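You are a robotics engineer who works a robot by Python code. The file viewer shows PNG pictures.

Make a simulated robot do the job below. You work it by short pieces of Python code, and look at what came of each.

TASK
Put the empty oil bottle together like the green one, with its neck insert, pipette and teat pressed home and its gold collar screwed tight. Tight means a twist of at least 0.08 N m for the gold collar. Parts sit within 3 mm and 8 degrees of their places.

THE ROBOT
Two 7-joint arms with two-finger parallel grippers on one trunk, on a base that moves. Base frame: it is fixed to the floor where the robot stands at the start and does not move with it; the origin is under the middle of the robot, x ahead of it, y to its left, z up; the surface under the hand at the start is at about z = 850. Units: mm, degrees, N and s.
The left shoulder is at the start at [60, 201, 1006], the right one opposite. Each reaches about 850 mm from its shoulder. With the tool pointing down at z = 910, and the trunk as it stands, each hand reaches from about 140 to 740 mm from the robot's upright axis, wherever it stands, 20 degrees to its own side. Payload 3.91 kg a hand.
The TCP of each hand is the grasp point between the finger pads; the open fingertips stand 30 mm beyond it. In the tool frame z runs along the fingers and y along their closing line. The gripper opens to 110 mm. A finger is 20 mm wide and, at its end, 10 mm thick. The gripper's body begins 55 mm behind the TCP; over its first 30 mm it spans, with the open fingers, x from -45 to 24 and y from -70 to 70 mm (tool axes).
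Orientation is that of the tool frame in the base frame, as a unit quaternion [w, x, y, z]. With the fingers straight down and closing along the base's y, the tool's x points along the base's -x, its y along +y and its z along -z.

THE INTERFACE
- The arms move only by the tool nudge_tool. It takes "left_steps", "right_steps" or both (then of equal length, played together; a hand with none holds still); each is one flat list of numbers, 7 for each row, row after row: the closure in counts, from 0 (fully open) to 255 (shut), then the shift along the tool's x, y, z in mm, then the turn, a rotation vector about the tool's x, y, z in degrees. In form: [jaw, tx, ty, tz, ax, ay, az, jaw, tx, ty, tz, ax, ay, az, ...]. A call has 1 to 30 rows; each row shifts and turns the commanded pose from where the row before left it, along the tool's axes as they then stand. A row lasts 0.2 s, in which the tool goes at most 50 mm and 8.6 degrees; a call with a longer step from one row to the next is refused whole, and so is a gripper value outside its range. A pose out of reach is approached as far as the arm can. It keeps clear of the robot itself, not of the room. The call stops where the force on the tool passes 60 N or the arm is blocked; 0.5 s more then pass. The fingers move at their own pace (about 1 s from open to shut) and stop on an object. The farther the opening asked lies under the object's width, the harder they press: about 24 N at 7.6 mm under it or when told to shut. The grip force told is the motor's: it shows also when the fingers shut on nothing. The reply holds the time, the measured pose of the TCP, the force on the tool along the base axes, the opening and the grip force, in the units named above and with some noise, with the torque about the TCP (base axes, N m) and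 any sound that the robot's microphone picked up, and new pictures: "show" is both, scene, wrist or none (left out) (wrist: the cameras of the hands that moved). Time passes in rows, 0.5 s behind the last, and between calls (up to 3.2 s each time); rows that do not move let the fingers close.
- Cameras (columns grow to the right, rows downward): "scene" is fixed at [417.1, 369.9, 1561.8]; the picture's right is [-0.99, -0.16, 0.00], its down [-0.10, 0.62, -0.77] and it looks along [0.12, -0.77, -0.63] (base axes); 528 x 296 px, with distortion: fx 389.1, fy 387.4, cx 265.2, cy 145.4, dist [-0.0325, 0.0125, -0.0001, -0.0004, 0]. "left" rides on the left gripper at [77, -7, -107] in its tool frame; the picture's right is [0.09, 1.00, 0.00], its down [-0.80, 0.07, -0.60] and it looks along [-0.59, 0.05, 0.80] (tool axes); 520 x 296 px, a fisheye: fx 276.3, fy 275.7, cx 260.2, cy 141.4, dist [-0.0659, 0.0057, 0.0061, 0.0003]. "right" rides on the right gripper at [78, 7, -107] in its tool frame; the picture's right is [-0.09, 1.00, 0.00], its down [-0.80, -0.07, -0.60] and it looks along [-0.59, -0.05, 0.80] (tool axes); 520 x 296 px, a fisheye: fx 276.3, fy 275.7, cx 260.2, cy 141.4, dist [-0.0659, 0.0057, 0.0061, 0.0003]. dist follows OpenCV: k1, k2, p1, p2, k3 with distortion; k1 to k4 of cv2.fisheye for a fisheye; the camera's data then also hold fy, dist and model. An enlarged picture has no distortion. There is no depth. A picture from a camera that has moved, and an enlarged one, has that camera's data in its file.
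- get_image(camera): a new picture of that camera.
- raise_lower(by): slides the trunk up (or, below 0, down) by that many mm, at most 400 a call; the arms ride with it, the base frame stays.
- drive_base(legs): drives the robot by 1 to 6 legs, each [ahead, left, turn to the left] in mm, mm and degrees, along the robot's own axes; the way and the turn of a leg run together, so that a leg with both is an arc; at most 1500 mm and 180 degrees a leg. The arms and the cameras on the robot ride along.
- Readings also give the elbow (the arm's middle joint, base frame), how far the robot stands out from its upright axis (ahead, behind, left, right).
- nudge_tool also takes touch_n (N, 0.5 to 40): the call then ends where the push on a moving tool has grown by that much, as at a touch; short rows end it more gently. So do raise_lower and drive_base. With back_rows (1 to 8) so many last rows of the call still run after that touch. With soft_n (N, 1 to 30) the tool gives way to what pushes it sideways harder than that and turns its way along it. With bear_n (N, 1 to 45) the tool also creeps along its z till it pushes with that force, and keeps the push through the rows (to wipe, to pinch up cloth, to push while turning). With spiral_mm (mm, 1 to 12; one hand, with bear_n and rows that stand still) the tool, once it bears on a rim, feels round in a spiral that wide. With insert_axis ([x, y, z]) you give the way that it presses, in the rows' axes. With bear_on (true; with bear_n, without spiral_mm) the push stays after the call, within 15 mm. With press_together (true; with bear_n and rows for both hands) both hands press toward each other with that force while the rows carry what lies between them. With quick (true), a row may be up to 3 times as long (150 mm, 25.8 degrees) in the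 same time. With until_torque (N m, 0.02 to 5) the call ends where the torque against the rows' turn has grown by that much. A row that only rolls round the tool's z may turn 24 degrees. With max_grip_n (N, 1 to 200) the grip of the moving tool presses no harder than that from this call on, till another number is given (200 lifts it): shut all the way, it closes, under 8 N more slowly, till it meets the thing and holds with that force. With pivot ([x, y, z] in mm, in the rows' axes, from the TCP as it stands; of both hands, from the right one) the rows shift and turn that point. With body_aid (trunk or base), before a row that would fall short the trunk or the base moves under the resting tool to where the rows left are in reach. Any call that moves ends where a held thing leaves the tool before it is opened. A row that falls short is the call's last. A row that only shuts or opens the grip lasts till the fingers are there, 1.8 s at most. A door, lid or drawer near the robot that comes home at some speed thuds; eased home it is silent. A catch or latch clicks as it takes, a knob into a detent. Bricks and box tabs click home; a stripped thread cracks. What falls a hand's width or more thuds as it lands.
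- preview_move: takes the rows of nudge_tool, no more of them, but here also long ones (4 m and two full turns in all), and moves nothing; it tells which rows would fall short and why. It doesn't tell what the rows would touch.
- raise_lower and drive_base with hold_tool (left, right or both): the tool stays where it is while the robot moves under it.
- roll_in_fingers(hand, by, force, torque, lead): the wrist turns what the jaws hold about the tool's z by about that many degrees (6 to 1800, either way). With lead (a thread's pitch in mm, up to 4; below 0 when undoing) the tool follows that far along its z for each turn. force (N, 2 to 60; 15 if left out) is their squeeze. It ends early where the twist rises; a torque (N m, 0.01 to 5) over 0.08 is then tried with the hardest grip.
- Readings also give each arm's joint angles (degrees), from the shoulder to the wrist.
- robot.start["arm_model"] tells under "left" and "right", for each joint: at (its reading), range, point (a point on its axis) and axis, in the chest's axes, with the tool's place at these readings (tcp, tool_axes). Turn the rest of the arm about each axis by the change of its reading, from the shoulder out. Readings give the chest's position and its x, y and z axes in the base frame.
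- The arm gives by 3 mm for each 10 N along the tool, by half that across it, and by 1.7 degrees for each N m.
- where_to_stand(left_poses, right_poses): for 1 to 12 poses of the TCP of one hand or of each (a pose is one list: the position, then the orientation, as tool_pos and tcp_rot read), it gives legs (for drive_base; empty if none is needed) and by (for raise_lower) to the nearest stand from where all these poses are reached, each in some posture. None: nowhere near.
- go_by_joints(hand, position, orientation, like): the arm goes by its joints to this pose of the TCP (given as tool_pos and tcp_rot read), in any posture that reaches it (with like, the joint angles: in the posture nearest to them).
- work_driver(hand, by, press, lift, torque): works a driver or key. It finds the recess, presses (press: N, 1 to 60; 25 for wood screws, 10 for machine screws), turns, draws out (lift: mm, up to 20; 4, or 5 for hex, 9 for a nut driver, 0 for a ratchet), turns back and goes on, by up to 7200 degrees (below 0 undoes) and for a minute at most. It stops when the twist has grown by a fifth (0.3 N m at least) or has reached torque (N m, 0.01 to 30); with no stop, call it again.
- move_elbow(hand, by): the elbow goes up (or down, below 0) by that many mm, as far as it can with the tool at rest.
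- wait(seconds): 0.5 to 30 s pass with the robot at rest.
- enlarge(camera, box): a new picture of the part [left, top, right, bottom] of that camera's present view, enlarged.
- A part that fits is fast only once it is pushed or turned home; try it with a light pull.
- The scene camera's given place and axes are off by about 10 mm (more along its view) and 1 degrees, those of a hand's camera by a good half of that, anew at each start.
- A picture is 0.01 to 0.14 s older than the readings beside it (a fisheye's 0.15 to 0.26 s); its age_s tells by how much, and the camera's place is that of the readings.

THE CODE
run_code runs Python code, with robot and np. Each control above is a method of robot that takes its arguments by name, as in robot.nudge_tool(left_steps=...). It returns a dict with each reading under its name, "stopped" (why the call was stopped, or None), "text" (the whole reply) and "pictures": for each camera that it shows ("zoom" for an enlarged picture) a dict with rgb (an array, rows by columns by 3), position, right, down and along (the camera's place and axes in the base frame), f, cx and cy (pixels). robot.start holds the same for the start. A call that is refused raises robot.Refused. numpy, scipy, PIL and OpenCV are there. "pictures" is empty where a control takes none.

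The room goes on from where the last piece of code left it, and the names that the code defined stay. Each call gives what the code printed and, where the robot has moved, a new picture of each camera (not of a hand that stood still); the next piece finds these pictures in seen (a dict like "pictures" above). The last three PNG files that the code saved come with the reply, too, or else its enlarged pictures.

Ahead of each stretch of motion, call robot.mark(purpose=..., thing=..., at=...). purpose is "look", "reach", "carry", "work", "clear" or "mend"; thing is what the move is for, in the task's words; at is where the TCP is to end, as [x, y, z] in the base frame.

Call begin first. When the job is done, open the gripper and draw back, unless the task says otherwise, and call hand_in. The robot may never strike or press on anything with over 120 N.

Request:
begin()

```text
The code runs in /workdir/runs/start0.
clock: 0.0
left_tool_pos: [377.1, -4.9, 1144.6]
left_tcp_rot: [-0.001, 0.0, 1.0, 0.0]
left_wrist_force: [0.9, -0.8, -0.1]
left_torque: [0.01, 0.0, -0.01]
left_grip_width: 109.8
left_grasp_force: 0.1
left_joint angles: [-43.6, 23.7, 1.4, 76.8, -14.7, 93.8, 45.8]
left_elbow: [159.1, 222.2, 1329.1]
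right_tool_pos: [406.9, -402.5, 1126.9]
right_tcp_rot: [-0.001, 0.0, 1.0, 0.001]
right_wrist_force: [-0.1, 0.2, -0.1]
right_torque: [0.04, 0.05, -0.04]
right_grip_width: 110.1
right_grasp_force: 0.0
right_joint angles: [-0.6, 7.7, -15.3, 75.0, -17.3, 92.2, -16.0]
right_elbow: [107.5, -318.2, 1322.6]
trunk travel left (down, up): [-450.0, 140.0]
robot x, y, heading: [3.5, -2.2, -0.0]
stands out: [453.0, 287.0, 298.0, 473.0]
chest position: [0.9, -0.5, 1006.3]
chest axes: [[1.0, 0.0, -0.0014], [0.0, 1.0, 0.0008], [0.0014, -0.0008, 1.0]]
at 0 s; pictures: scene, right, left
```

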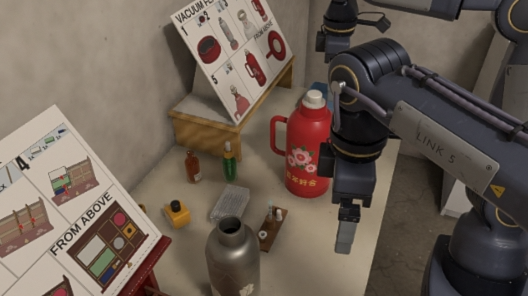

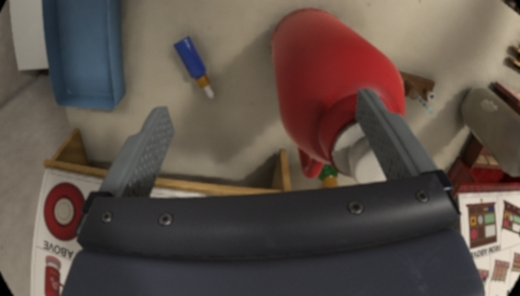

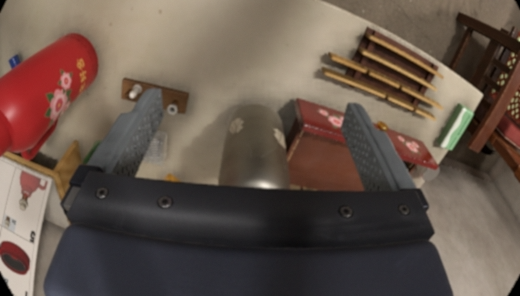

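```python
from PIL import Image
import cv2, json
print(robot.start.keys())
print(robot.start['arm_model'])
def sv(p,name):
    Image.fromarray(np.asarray(p['rgb']).astype(np.uint8)).save(name)
r=robot.enlarge(camera='scene',box=[150,120,310,280]); z1=r['pictures']['zoom']; sv(z1,'a.png')
print({k:v for k,v in z1.items() if k!='rgb'}, z1['rgb'].shape)
r=robot.enlarge(camera='scene',box=[240,195,305,260]); z2=r['pictures']['zoom']; sv(z2,'b.png')
r=robot.enlarge(camera='scene',box=[175,130,260,230]); z3=r['pictures']['zoom']; sv(z3,'c.png')
```

```text
dict_keys(['stopped', 'text', 'clock', 'left_tool_pos', 'left_tcp_rot', 'left_wrist_force', 'left_torque', 'left_grip_width', 'left_grasp_force', 'left_joint angles', 'left_elbow', 'right_tool_pos', 'right_tcp_rot', 'right_wrist_force', 'right_torque', 'right_grip_width', 'right_grasp_force', 'right_joint angles', 'right_elbow', 'trunk travel left (down, up)', 'robot x, y, heading', 'stands out', 'chest position', 'chest axes', 'pictures', 'arm_model'])
{'left': {'at': [-43.56, 23.74, 1.43, 76.8, -14.67, 93.8, 45.81], 'range': [[-129.0, 129.0], [-84.0, 118.0], [-147.0, 147.0], [2.0, 152.0], [-164.0, 164.0], [-115.0, 115.0], [-172.0, 172.0]], 'point': [[58.8, 146.9, -151.0], [58.6, 202.2, 0.1], [88.0, 207.7, 97.0], [156.7, 220.5, 323.1], [226.1, 149.1, 329.9], [373.7, -2.7, 344.3], [373.8, -2.7, 274.3]], 'axis': [[-0.0013, 0.3437, 0.9391], [0.6895, 0.6805, -0.2481], [-0.2904, -0.0541, -0.9554], [0.7058, 0.6621, -0.252], [-0.6954, 0.7154, -0.0682], [0.717, 0.697, 0.0008], [-0.0019, 0.0009, 1.0]], 'slides': [False, False, False, False, False, False, False], 'tcp': [374.1, -2.9, 139.3], 'tool_axes': [[-1.0, 0.0, -0.0019], [0.0, 1.0, -0.0009], [0.0019, -0.0009, -1.0]]}, 'right': {'at': [-0.56, 7.73, -15.35, 75.01, -17.34, 92.19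, -16.03], 'range': [[-129.0, 129.0], [-84.0, 118.0], [-147.0, 147.0], [2.0, 152.0], [-164.0, 164.0], [-115.0, 115.0], [-172.0, 172.0]], 'point': [[58.8, -145.5, -150.8], [58.6, -200.6, 0.5], [72.1, -234.8, 95.0], [103.6, -314.7, 315.4], [199.4, -342.3, 319.4], [403.1, -400.9, 328.0], [403.3, -401.0, 258.0]], 'axis': [[0.0013, 0.3421, -0.9397], [-0.0102, 0.9396, 0.3421], [0.1331, -0.3378, 0.9318], [0.2525, 0.9207, 0.2977], [0.9602, -0.2763, 0.0403], [0.2766, 0.961, -0.0001], [0.0019, -0.0007, -1.0]], 'slides': [False, False, False, False, False, False, False], 'tcp': [403.5, -401.1, 123.0], 'tool_axes': [[-1.0, 0.0004, -0.0019], [0.0004, 1.0, -0.0007], [0.0019, -0.0007, -1.0]]}}
{'position': array([ 417.1,  369.9, 1561.8]), 'right': array([-0.9877, -0.1561,  0.    ]), 'down': array([-0.0986,  0.6243, -0.7749]), 'along': array([ 0.1209, -0.7655, -0.632 ]), 'f': 713.3, 'cx': 328.8, 'cy': 46.8, 'age_s': 0.044} (296, 528, 3)
at 0 s; pictures: a.png, b.png, c.png
```

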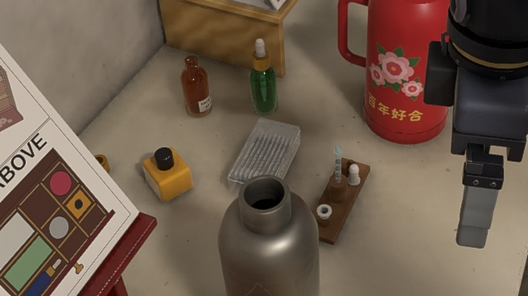

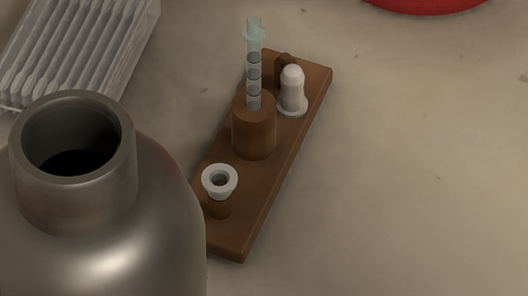

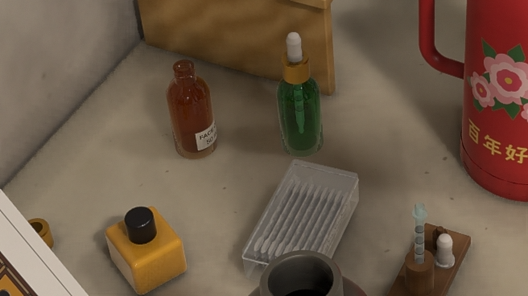

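```python
def zoom(cam,box,name=None,up=2):
    r=robot.enlarge(camera=cam,box=box); z=r['pictures']['zoom']
    if name:
        im=Image.fromarray(np.asarray(z['rgb']).astype(np.uint8)); im=im.resize((im.width*up,im.height*up),Image.LANCZOS); im.save(name)
    return z
zg=zoom('scene',[185,138,273,187],'a.png')
zs=zoom('scene',[225,200,313,254],'b.png')
zc=zoom('scene',[115,185,203,234],'c.png')
for z in (zg,zs,zc): print({k:v for k,v in z.items() if k!='rgb'}, z['rgb'].shape)
```

```text
{'position': array([ 417.1,  369.9, 1561.8]), 'right': array([-0.9877, -0.1561,  0.    ]), 'down': array([-0.0986,  0.6243, -0.7749]), 'along': array([ 0.1209, -0.7655, -0.632 ]), 'f': 2332.2, 'cx': 481.1, 'cy': 44.9, 'age_s': 0.044} (296, 528, 3)
{'position': array([ 417.1,  369.9, 1561.8]), 'right': array([-0.9877, -0.1561,  0.    ]), 'down': array([-0.0986,  0.6243, -0.7749]), 'along': array([ 0.1209, -0.7655, -0.632 ]), 'f': 2113.4, 'cx': 243.0, 'cy': -298.1, 'age_s': 0.044} (296, 528, 3)
{'position': array([ 417.1,  369.9, 1561.8]), 'right': array([-0.9877, -0.1561,  0.    ]), 'down': array([-0.0986,  0.6243, -0.7749]), 'along': array([ 0.1209, -0.7655, -0.632 ]), 'f': 2314.6, 'cx': 898.2, 'cy': -236.7, 'age_s': 0.044} (296, 528, 3)
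at 0 s; pictures: a.png, b.png, c.png
```

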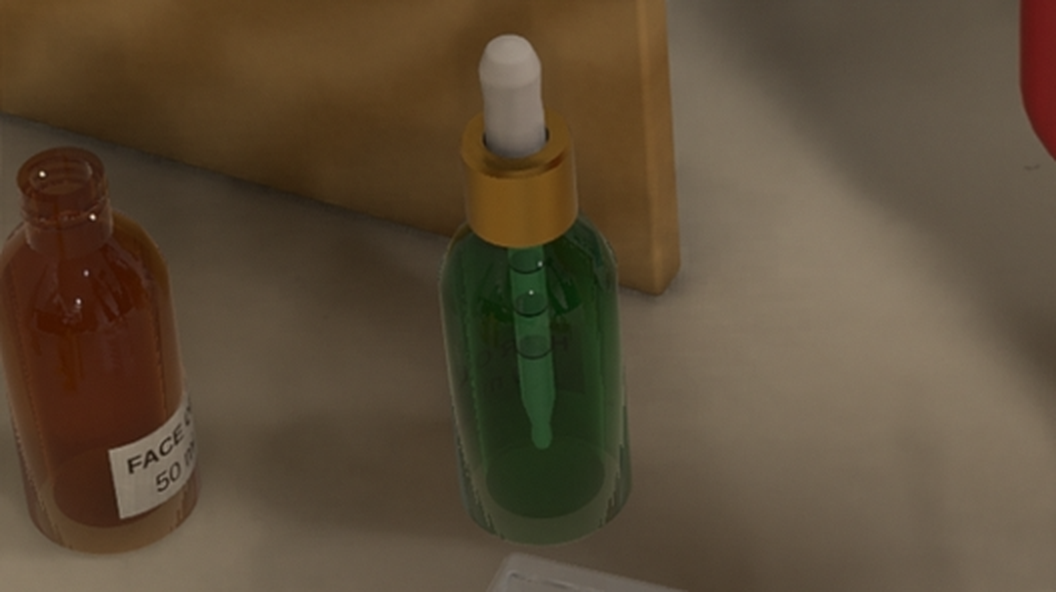

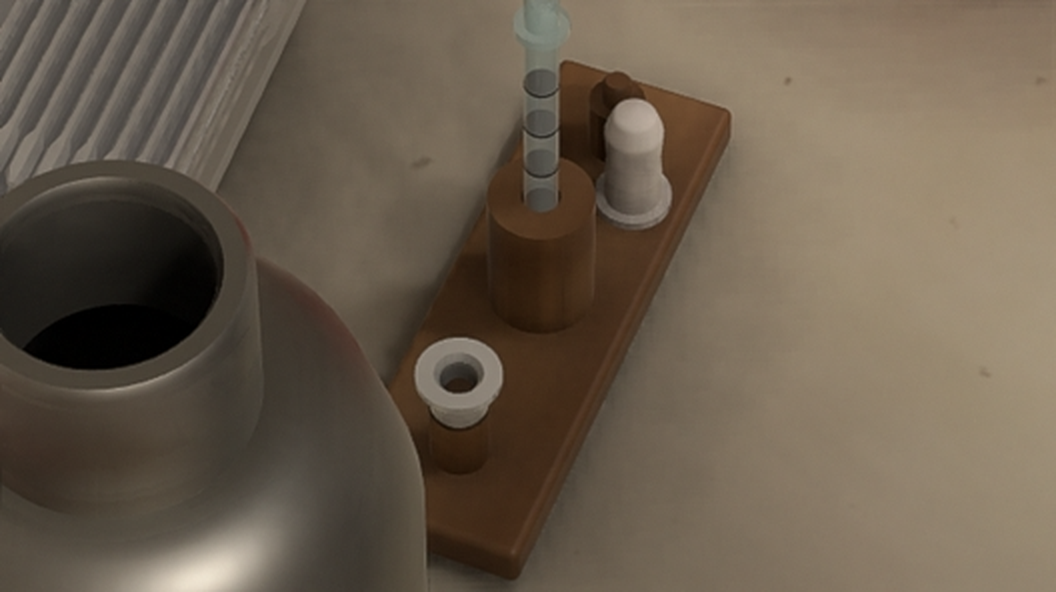

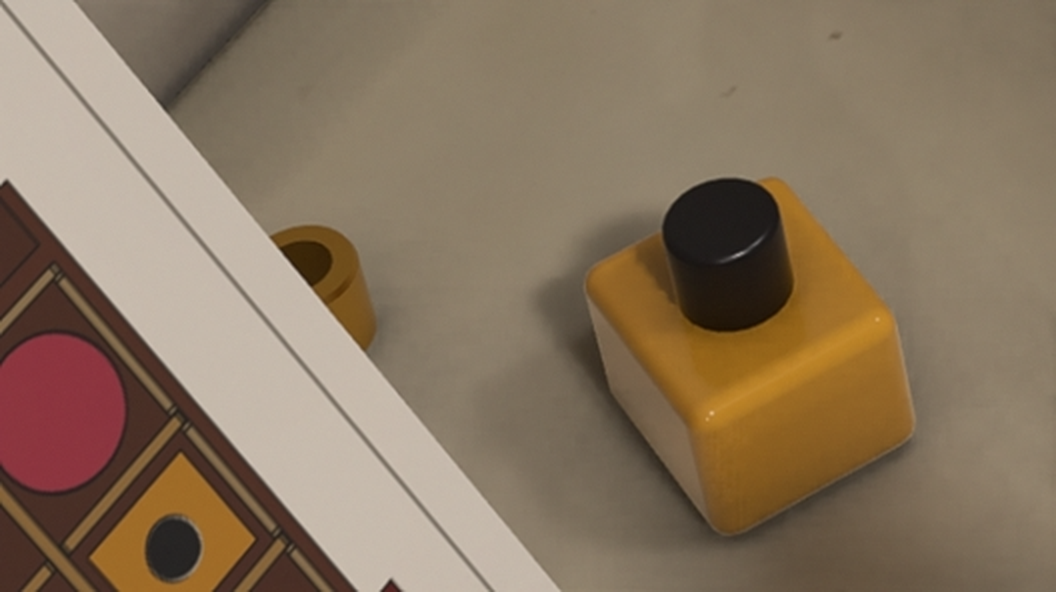

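```python
zl=zoom('left',[100,65,220,135],'a.png')
zl2=zoom('left',[70,110,220,195],'b.png')
zr=zoom('right',[370,55,490,125],'c.png')
for z in (zl,zl2,zr): print({k:v for k,v in z.items() if k!='rgb'}, z['rgb'].shape)
for c in ('scene','left','right'): print({k:v for k,v in robot.start['pictures'][c].items() if k!='rgb'})
```

```text
{'position': array([ 299.8,  -11.9, 1250.7]), 'right': array([-8.94e-02,  9.96e-01, -1.00e-04]), 'down': array([0.8012, 0.0721, 0.594 ]), 'along': array([ 0.5916,  0.053 , -0.8045]), 'f': 938.6, 'cx': 657.7, 'cy': 428.0, 'age_s': 0.201} (520, 520, 3)
{'position': array([ 299.8,  -11.9, 1250.7]), 'right': array([-8.94e-02,  9.96e-01, -1.00e-04]), 'down': array([0.8012, 0.0721, 0.594 ]), 'along': array([ 0.5916,  0.053 , -0.8045]), 'f': 710.7, 'cx': 624.2, 'cy': 222.6, 'age_s': 0.201} (520, 520, 3)
{'position': array([ 329.8, -395.5, 1233.8]), 'right': array([0.0881, 0.9961, 0.0027]), 'down': array([ 0.8014, -0.0725,  0.5937]), 'along': array([ 0.5916, -0.0501, -0.8047]), 'f': 618.3, 'cx': -263.3, 'cy': 426.9, 'age_s': 0.237} (520, 520, 3)
{'position': array([ 417.1,  369.9, 1561.8]), 'right': array([-0.9877, -0.1561,  0.    ]), 'down': array([-0.0986,  0.6243, -0.7749]), 'along': array([ 0.1209, -0.7655, -0.632 ]), 'f': 389.1, 'cx': 265.2, 'cy': 145.4, 'fy': 387.4, 'dist': array([-0.0325,  0.0125, -0.0001, -0.0004,  0.    ]), 'model': 'radial', 'age_s': 0.044}
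{'position': array([ 299.8,  -11.9, 1250.7]), 'right': array([-8.94e-02,  9.96e-01, -1.00e-04]), 'down': array([0.8012, 0.0721, 0.594 ]), 'along': array([ 0.5916,  0.053 , -0.8045]), 'f': 276.3, 'cx': 260.2, 'cy': 141.4, 'fy': 275.7, 'dist': array([-0.0659,  0.0057,  0.0061,  0.0003]), 'model': 'fisheye', 'age_s': 0.201}
{'position': array([ 329.8, -395.5, 1233.8]), 'right': array([0.0881, 0.9961, 0.0027]), 'down': array([ 0.8014, -0.0725,  0.5937]), 'along': array([ 0.5916, -0.0501, -0.8047]), 'f': 276.3, 'cx': 260.2, 'cy': 141.4, 'fy': 275.7, 'dist': array([-0.0659,  0.0057,  0.0061,  0.0003]), 'model': 'fisheye', 'age_s': 0.237}
at 0 s; pictures: a.png, b.png, c.png
```

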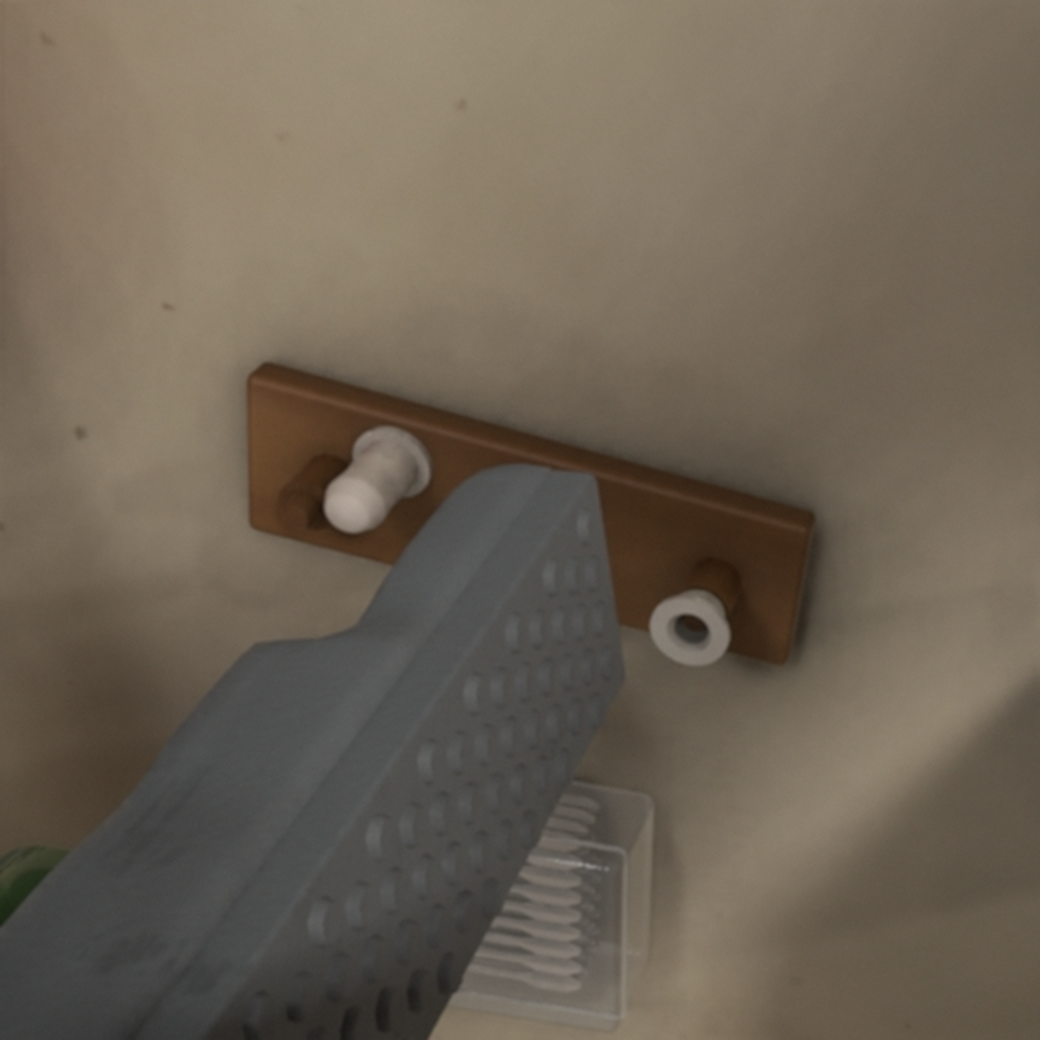

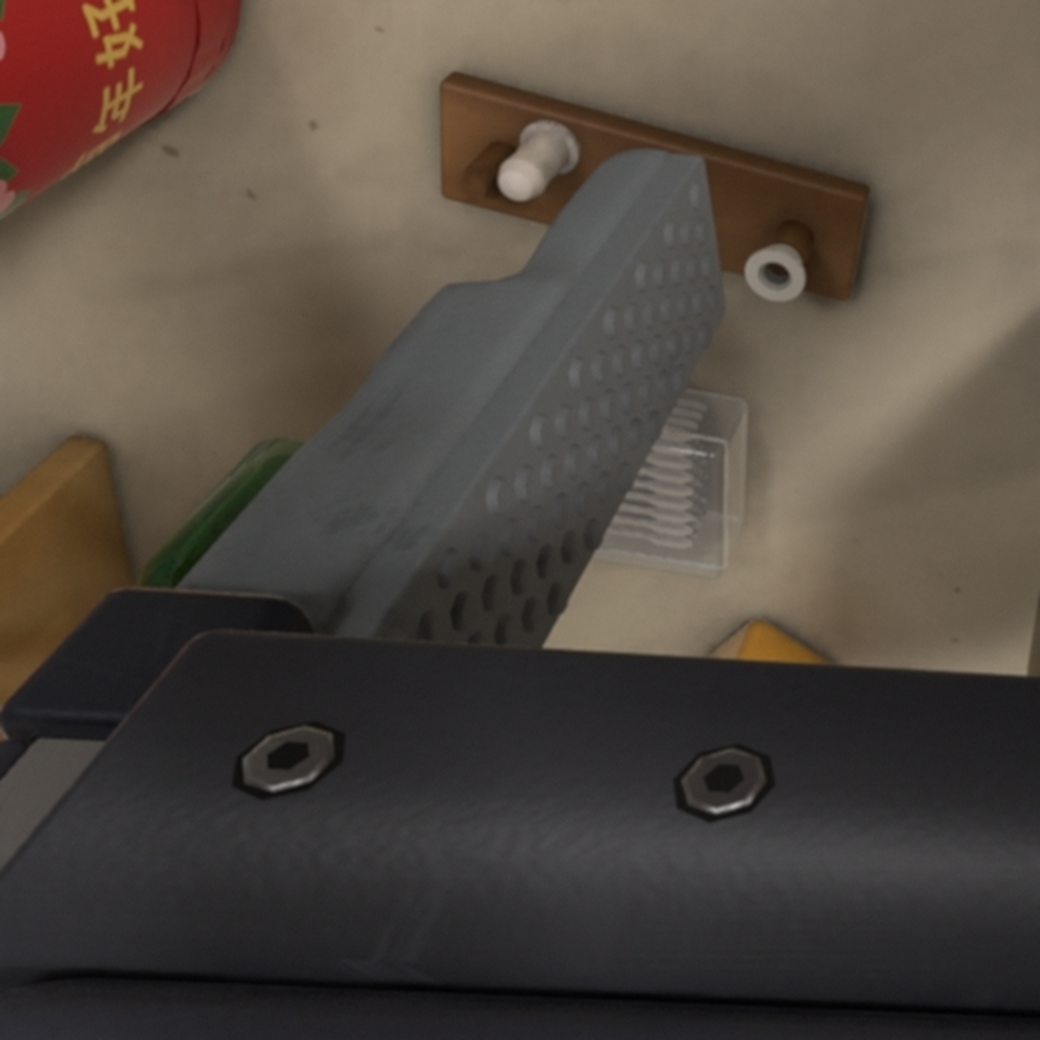

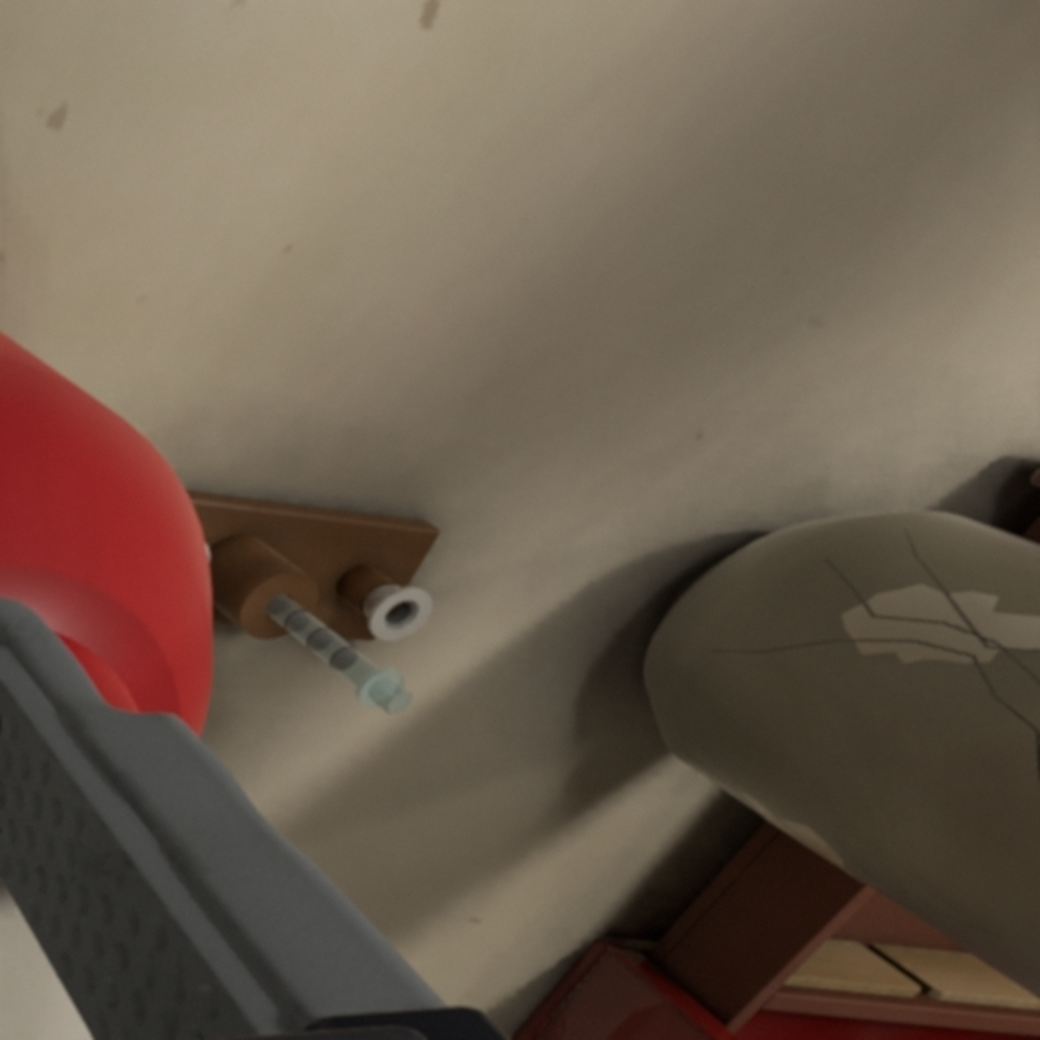

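```python
from scipy.spatial.transform import Rotation as Rot
np.set_printoptions(precision=2,suppress=True)
def ray(p,u,v,up=1):
    if up!=1: u=(u+0.5)/up-0.5; v=(v+0.5)/up-0.5
    f=p['f']; fy=p.get('fy',f)
    if p.get('model')=='fisheye':
        K=np.array([[f,0,p['cx']],[0,fy,p['cy']],[0,0,1.]])
        x,y=cv2.fisheye.undistortPoints(np.array([[[u,v]]],float),K,np.array(p['dist'],float))[0,0]
    elif p.get('model')=='radial':
        K=np.array([[f,0,p['cx']],[0,fy,p['cy']],[0,0,1.]])
        x,y=cv2.undistortPoints(np.array([[[u,v]]],float),K,np.array(p['dist'],float))[0,0]
    else:
        x=(u-p['cx'])/f; y=(v-p['cy'])/fy
    d=x*np.array(p['right'])+y*np.array(p['down'])+np.array(p['along'])
    return np.array(p['position'],float),d/np.linalg.norm(d)
def proj(p,X,up=1):
    X=np.atleast_2d(np.array(X,float))-np.array(p['position'])
    c=np.stack([X@np.array(p['right']),X@np.array(p['down']),X@np.array(p['along'])],1)
    f=p['f']; fy=p.get('fy',f)
    K=np.array([[f,0,p['cx']],[0,fy,p['cy']],[0,0,1.]])
    if p.get('model')=='fisheye':
        uv=cv2.fisheye.projectPoints(c[None],np.zeros(3),np.zeros(3),K,np.array(p['dist'],float))[0][0]
    elif p.get('model')=='radial':
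        uv=cv2.projectPoints(c,np.zeros(3),np.zeros(3),K,np.array(p['dist'],float))[0][:,0]
    else:
        uv=np.stack([c[:,0]/c[:,2]*f+p['cx'],c[:,1]/c[:,2]*fy+p['cy']],1)
    return (uv+0.5)*up-0.5
def onz(r,z):
    o,d=r; return o+d*(z-o[2])/d[2]
def tri(*rs):
    A=np.zeros((3,3));b=np.zeros(3)
    for o,d in rs:
        M=np.eye(3)-np.outer(d,d);A+=M;b+=M@o
    X=np.linalg.solve(A,b)
    return X,[round(float(np.linalg.norm(np.cross(X-o,d))),2) for o,d in rs]
S0=robot.start['pictures']
print('insert top',tri(ray(zs,459,372,2),ray(zl,690,630,2),ray(zr,401,613,2)), tri(ray(zl,690,630,2),ray(zr,401,613,2)))
print('teat top',tri(ray(zs,634,115,2),ray(zl,346,510,2)))
print('pip flange',tri(ray(zs,542,26,2),ray(zr,381,689,2)))
print('plate corner',tri(ray(zs,518,552,2),ray(zl,812,527,2),ray(zr,437,533,2)))
print('speck',tri(ray(zs,985,372,2),ray(zl,461,104,2),ray(zr,699,435,2)), onz(ray(zs,985,372,2),850),onz(ray(zl,461,104,2),850),onz(ray(zr,699,435,2),850))
print('speck',tri(ray(zs,788,80,2),ray(zl,168,306,2)), onz(ray(zs,788,80,2),850),onz(ray(zl,168,306,2),850))
print('amber base',onz(ray(zg,113,500,2),850),'green base',onz(ray(zg,545,490,2),850))
print('collar',onz(ray(zc,305,262,2),868),'perfume',onz(ray(zc,765,420,2),850))
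for n,(u,v) in dict(red=(308,183),steel=(235,300),tableedge1=(400,140),te2=(365,295),wall1=(130,190),wall2=(175,143),shelf=(240,161),shelf2=(176,145),box1=(229,191),box2=(249,197),box3=(209,222)).items(): print(n,onz(ray(S0['scene'],u,v),850))
za=zoom('scene',[0,0,528,296],'a.png')
zb=zoom('scene',[0,90,300,296],'b.png')
zl3=zoom('left',[200,60,460,220],'c.png')
```

```text
insert top (array([ 508.19, -133.69,  900.54]), [6.64, 6.8, 5.17]) (array([ 516.26, -130.25,  890.66]), [0.71, 0.71])
teat top (array([ 474.05, -181.09,  928.56]), [1.95, 1.95])
pip flange (array([ 496.77, -179.63,  957.89]), [4.28, 4.28])
plate corner (array([ 494.36, -112.53,  875.69]), [7.48, 7.04, 6.26])
speck (array([ 411.81, -130.33,  948.67]), [14.39, 22.39, 31.31]) [ 401.13 -193.78  850.  ] [ 419.38 -176.97  850.  ] [485.54 -27.77 850.  ]
speck (array([ 446.59, -217.76,  903.82]), [1.31, 1.31]) [ 449.76 -267.47  850.  ] [ 468.21 -248.23  850.  ]
amber base [ 714.16 -323.77  850.  ] green base [ 621.85 -341.51  850.  ]
collar [ 806.32 -196.23  868.  ] perfume [ 710.44 -185.98  850.  ]
red [ 419.7  -356.77  850.  ]
steel [536.64  -9.77 850.  ]
tableedge1 [ 163.47 -579.53  850.  ]
te2 [285.47 -59.55 850.  ]
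wall1 [ 864.94 -260.34  850.  ]
wall2 [ 815.23 -462.13  850.  ]
shelf [ 611.26 -413.85  850.  ]
shelf2 [ 809.25 -453.66  850.  ]
box1 [ 615.14 -296.78  850.  ]
box2 [ 561.24 -284.31  850.  ]
box3 [ 638.45 -191.24  850.  ]
at 0 s; pictures: a.png, b.png, c.png
```

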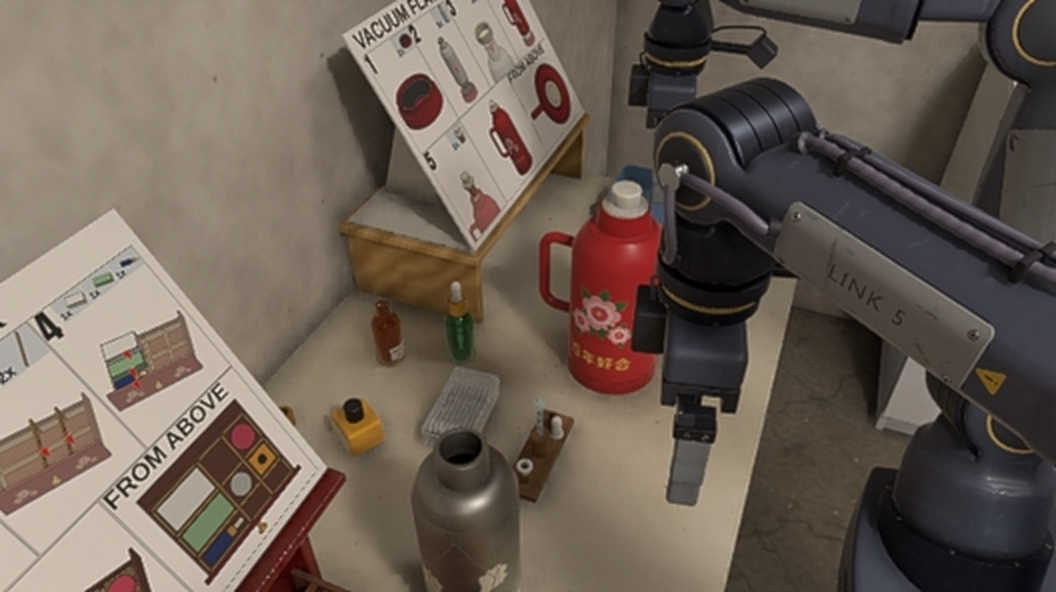

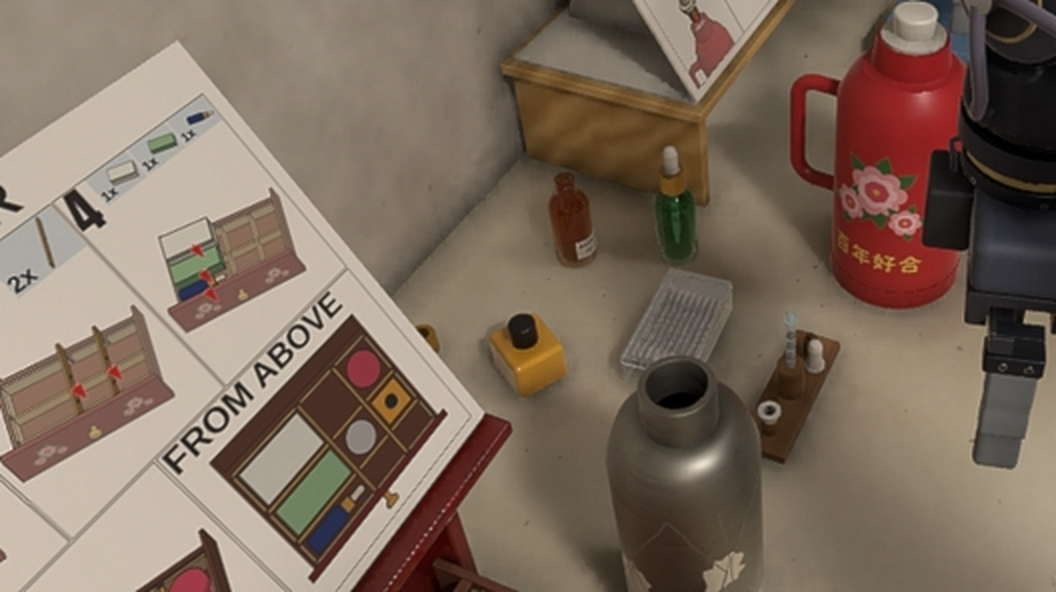

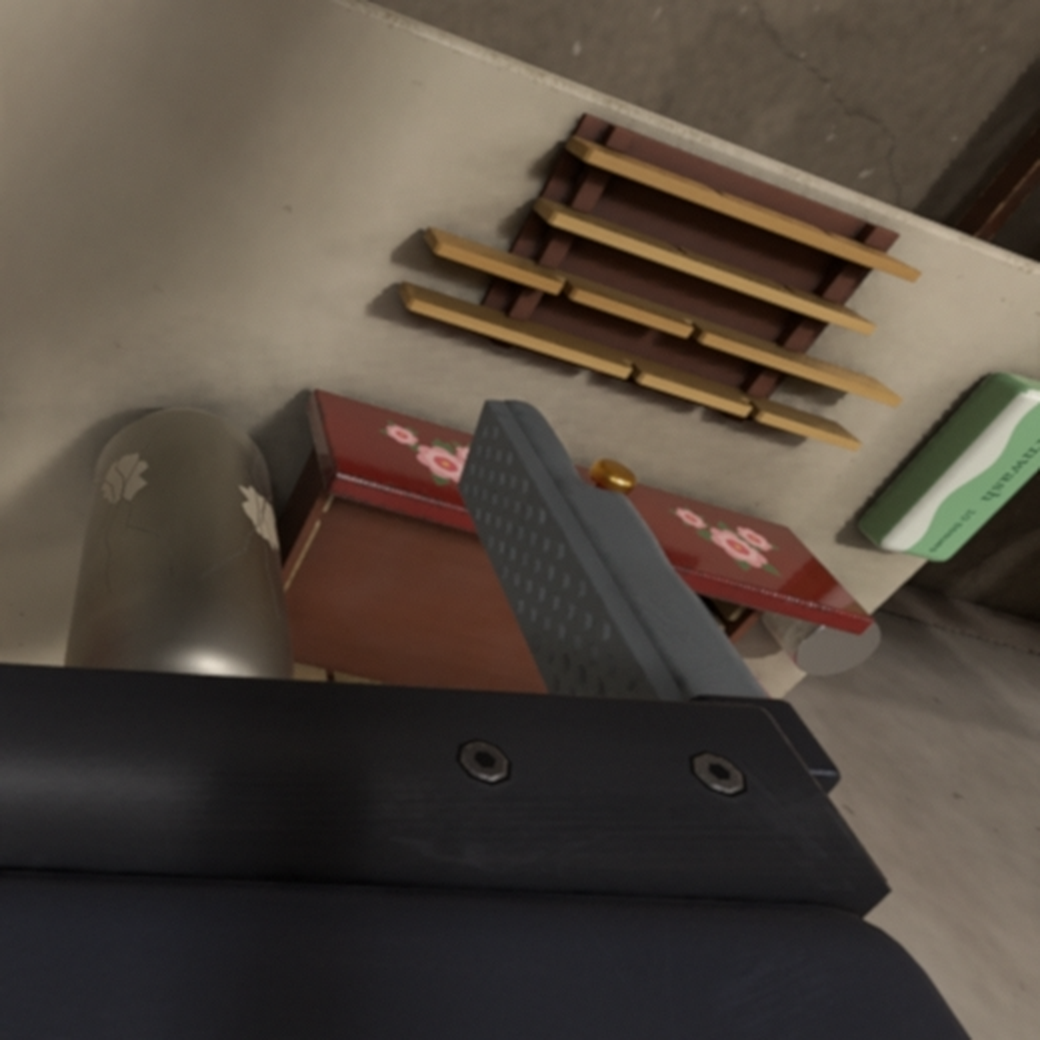

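```python
za=zoom('scene',[330,130,528,296],'a.png')
im=np.asarray(za['rgb']).astype(float); Image.fromarray((255*(im/255)**0.55).astype(np.uint8)).resize((1056,592),Image.LANCZOS).save('a.png')
for c,n in (('right','b.png'),('left','c.png')):
    Image.fromarray(np.asarray(S0[c]['rgb']).astype(np.uint8)).resize((1560,888),Image.LANCZOS).save(n)
qd=[0,0,1,0]
for kw in (dict(right_poses=[[825,-183,885]+qd]),dict(right_poses=[[730,-310,1060]+qd,[730,-310,950]+qd]),dict(left_poses=[[825,-183,885]+qd]),dict(left_poses=[[825,-183,885]+qd,[730,-310,1060]+qd,[516,-130,900]+qd]),dict(right_poses=[[825,-183,885]+qd,[730,-310,1060]+qd,[516,-130,900]+qd])):
    try: print(kw, robot.where_to_stand(**kw)['text'])
    except Exception as e: print(e)
```

```text
{'right_poses': [[825, -183, 885, 0, 0, 1, 0]]} legs: [[300.0, 75.0, 0.0]]
by: -100.0
{'right_poses': [[730, -310, 1060, 0, 0, 1, 0], [730, -310, 950, 0, 0, 1, 0]]} legs: [[300.0, 75.0, 0.0], [0.0, 0.0, 15.0]]
by: -100.0
{'left_poses': [[825, -183, 885, 0, 0, 1, 0]]} legs: [[225.0, -150.0, 0.0], [0.0, 0.0, -30.0]]
by: -100.0
{'left_poses': [[825, -183, 885, 0, 0, 1, 0], [730, -310, 1060, 0, 0, 1, 0], [516, -130, 900, 0, 0, 1, 0]]} legs: [[225.0, -300.0, 0.0], [0.0, 0.0, -30.0]]
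by: -100.0
{'right_poses': [[825, -183, 885, 0, 0, 1, 0], [730, -310, 1060, 0, 0, 1, 0], [516, -130, 900, 0, 0, 1, 0]]} legs: [[300.0, 75.0, 0.0], [0.0, 0.0, 15.0]]
by: -100.0
at 0 s; pictures: scene, a.png, b.png, c.png
```

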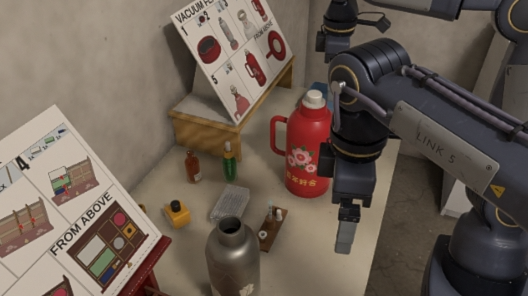

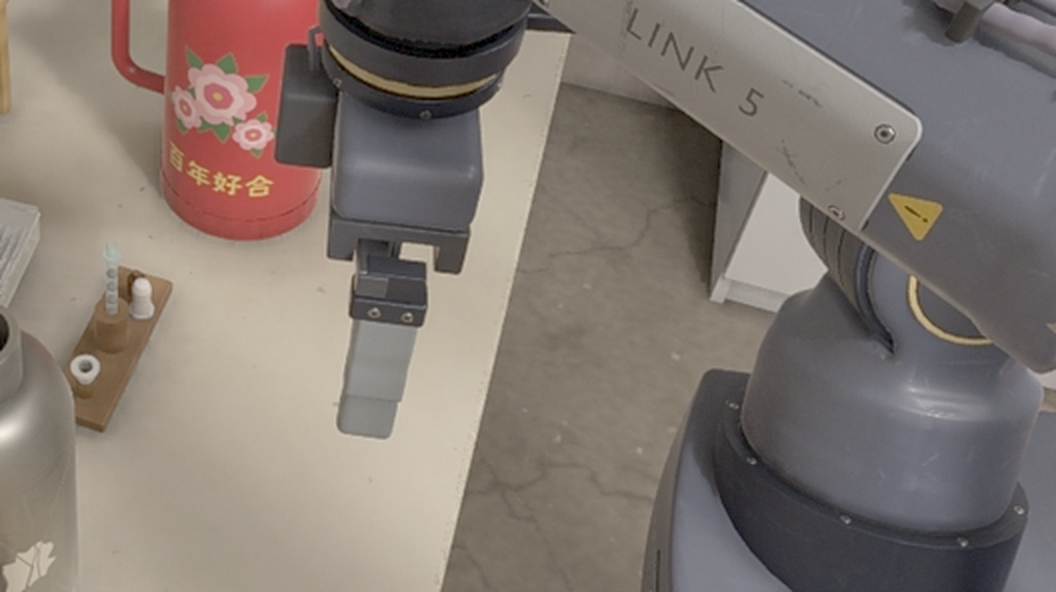

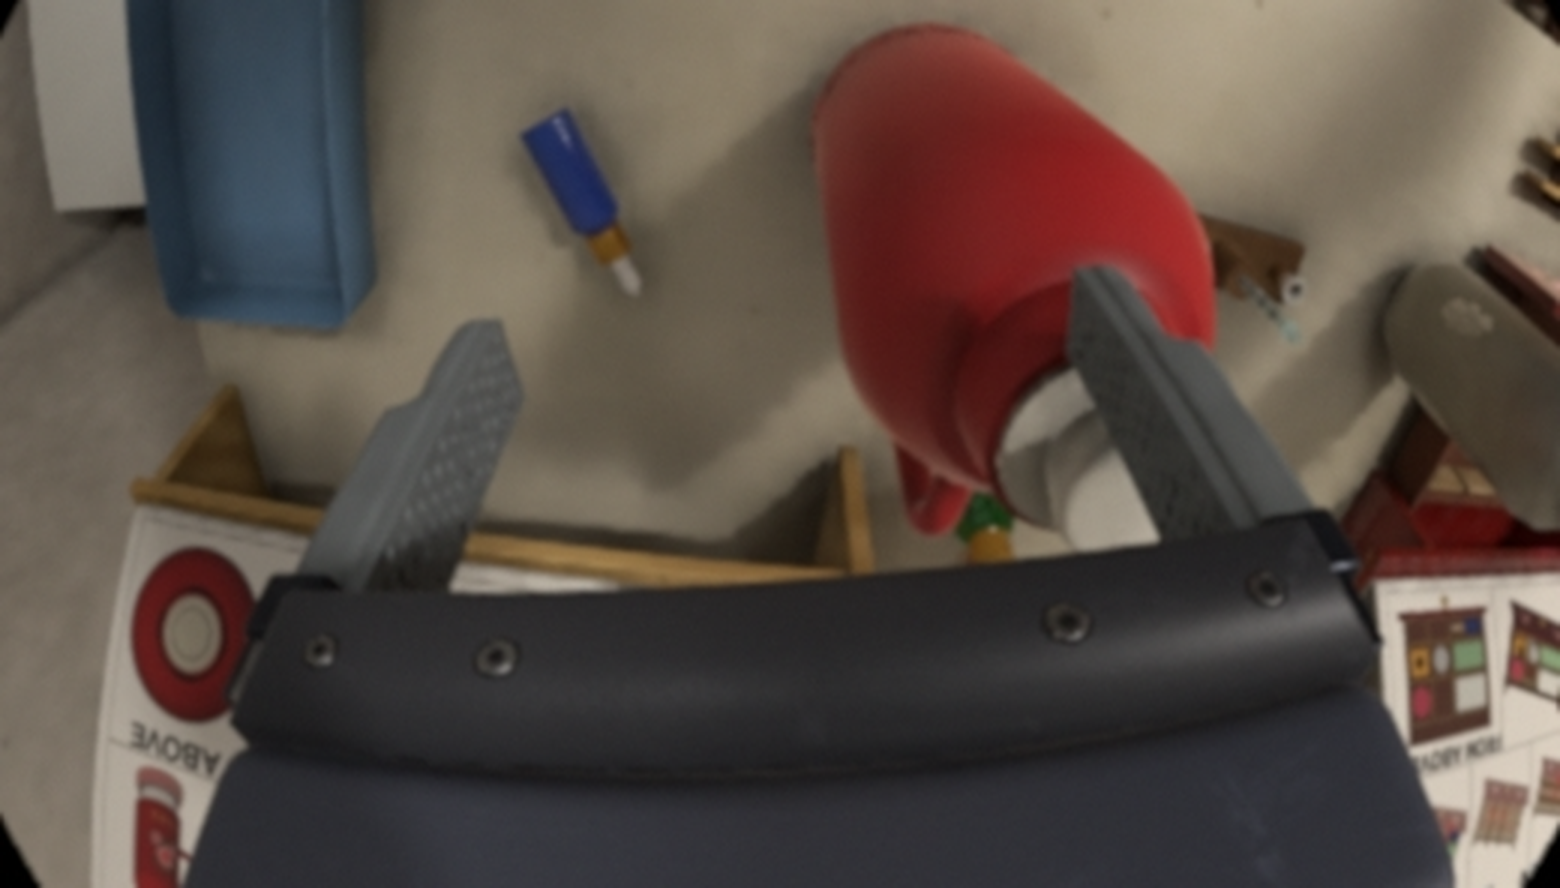

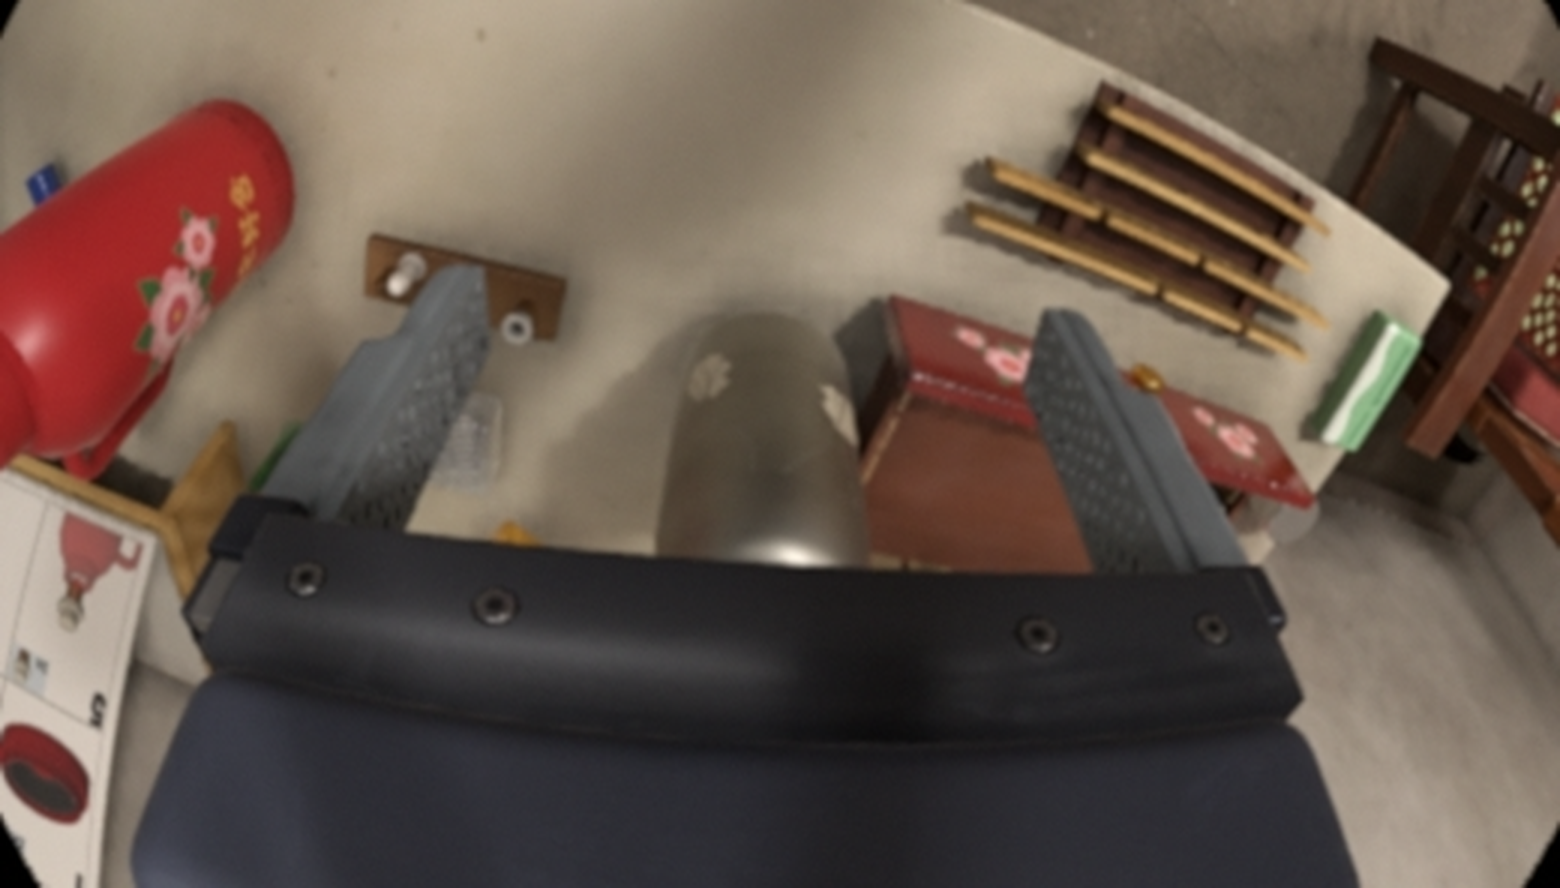

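```python
zr2=zoom('right',[250,110,400,215],'a.png')
zr3=zoom('right',[420,110,520,296],'b.png')
zl4=zoom('left',[0,20,130,250],'c.png')
```

```text
at 0 s; pictures: a.png, b.png, c.png
```

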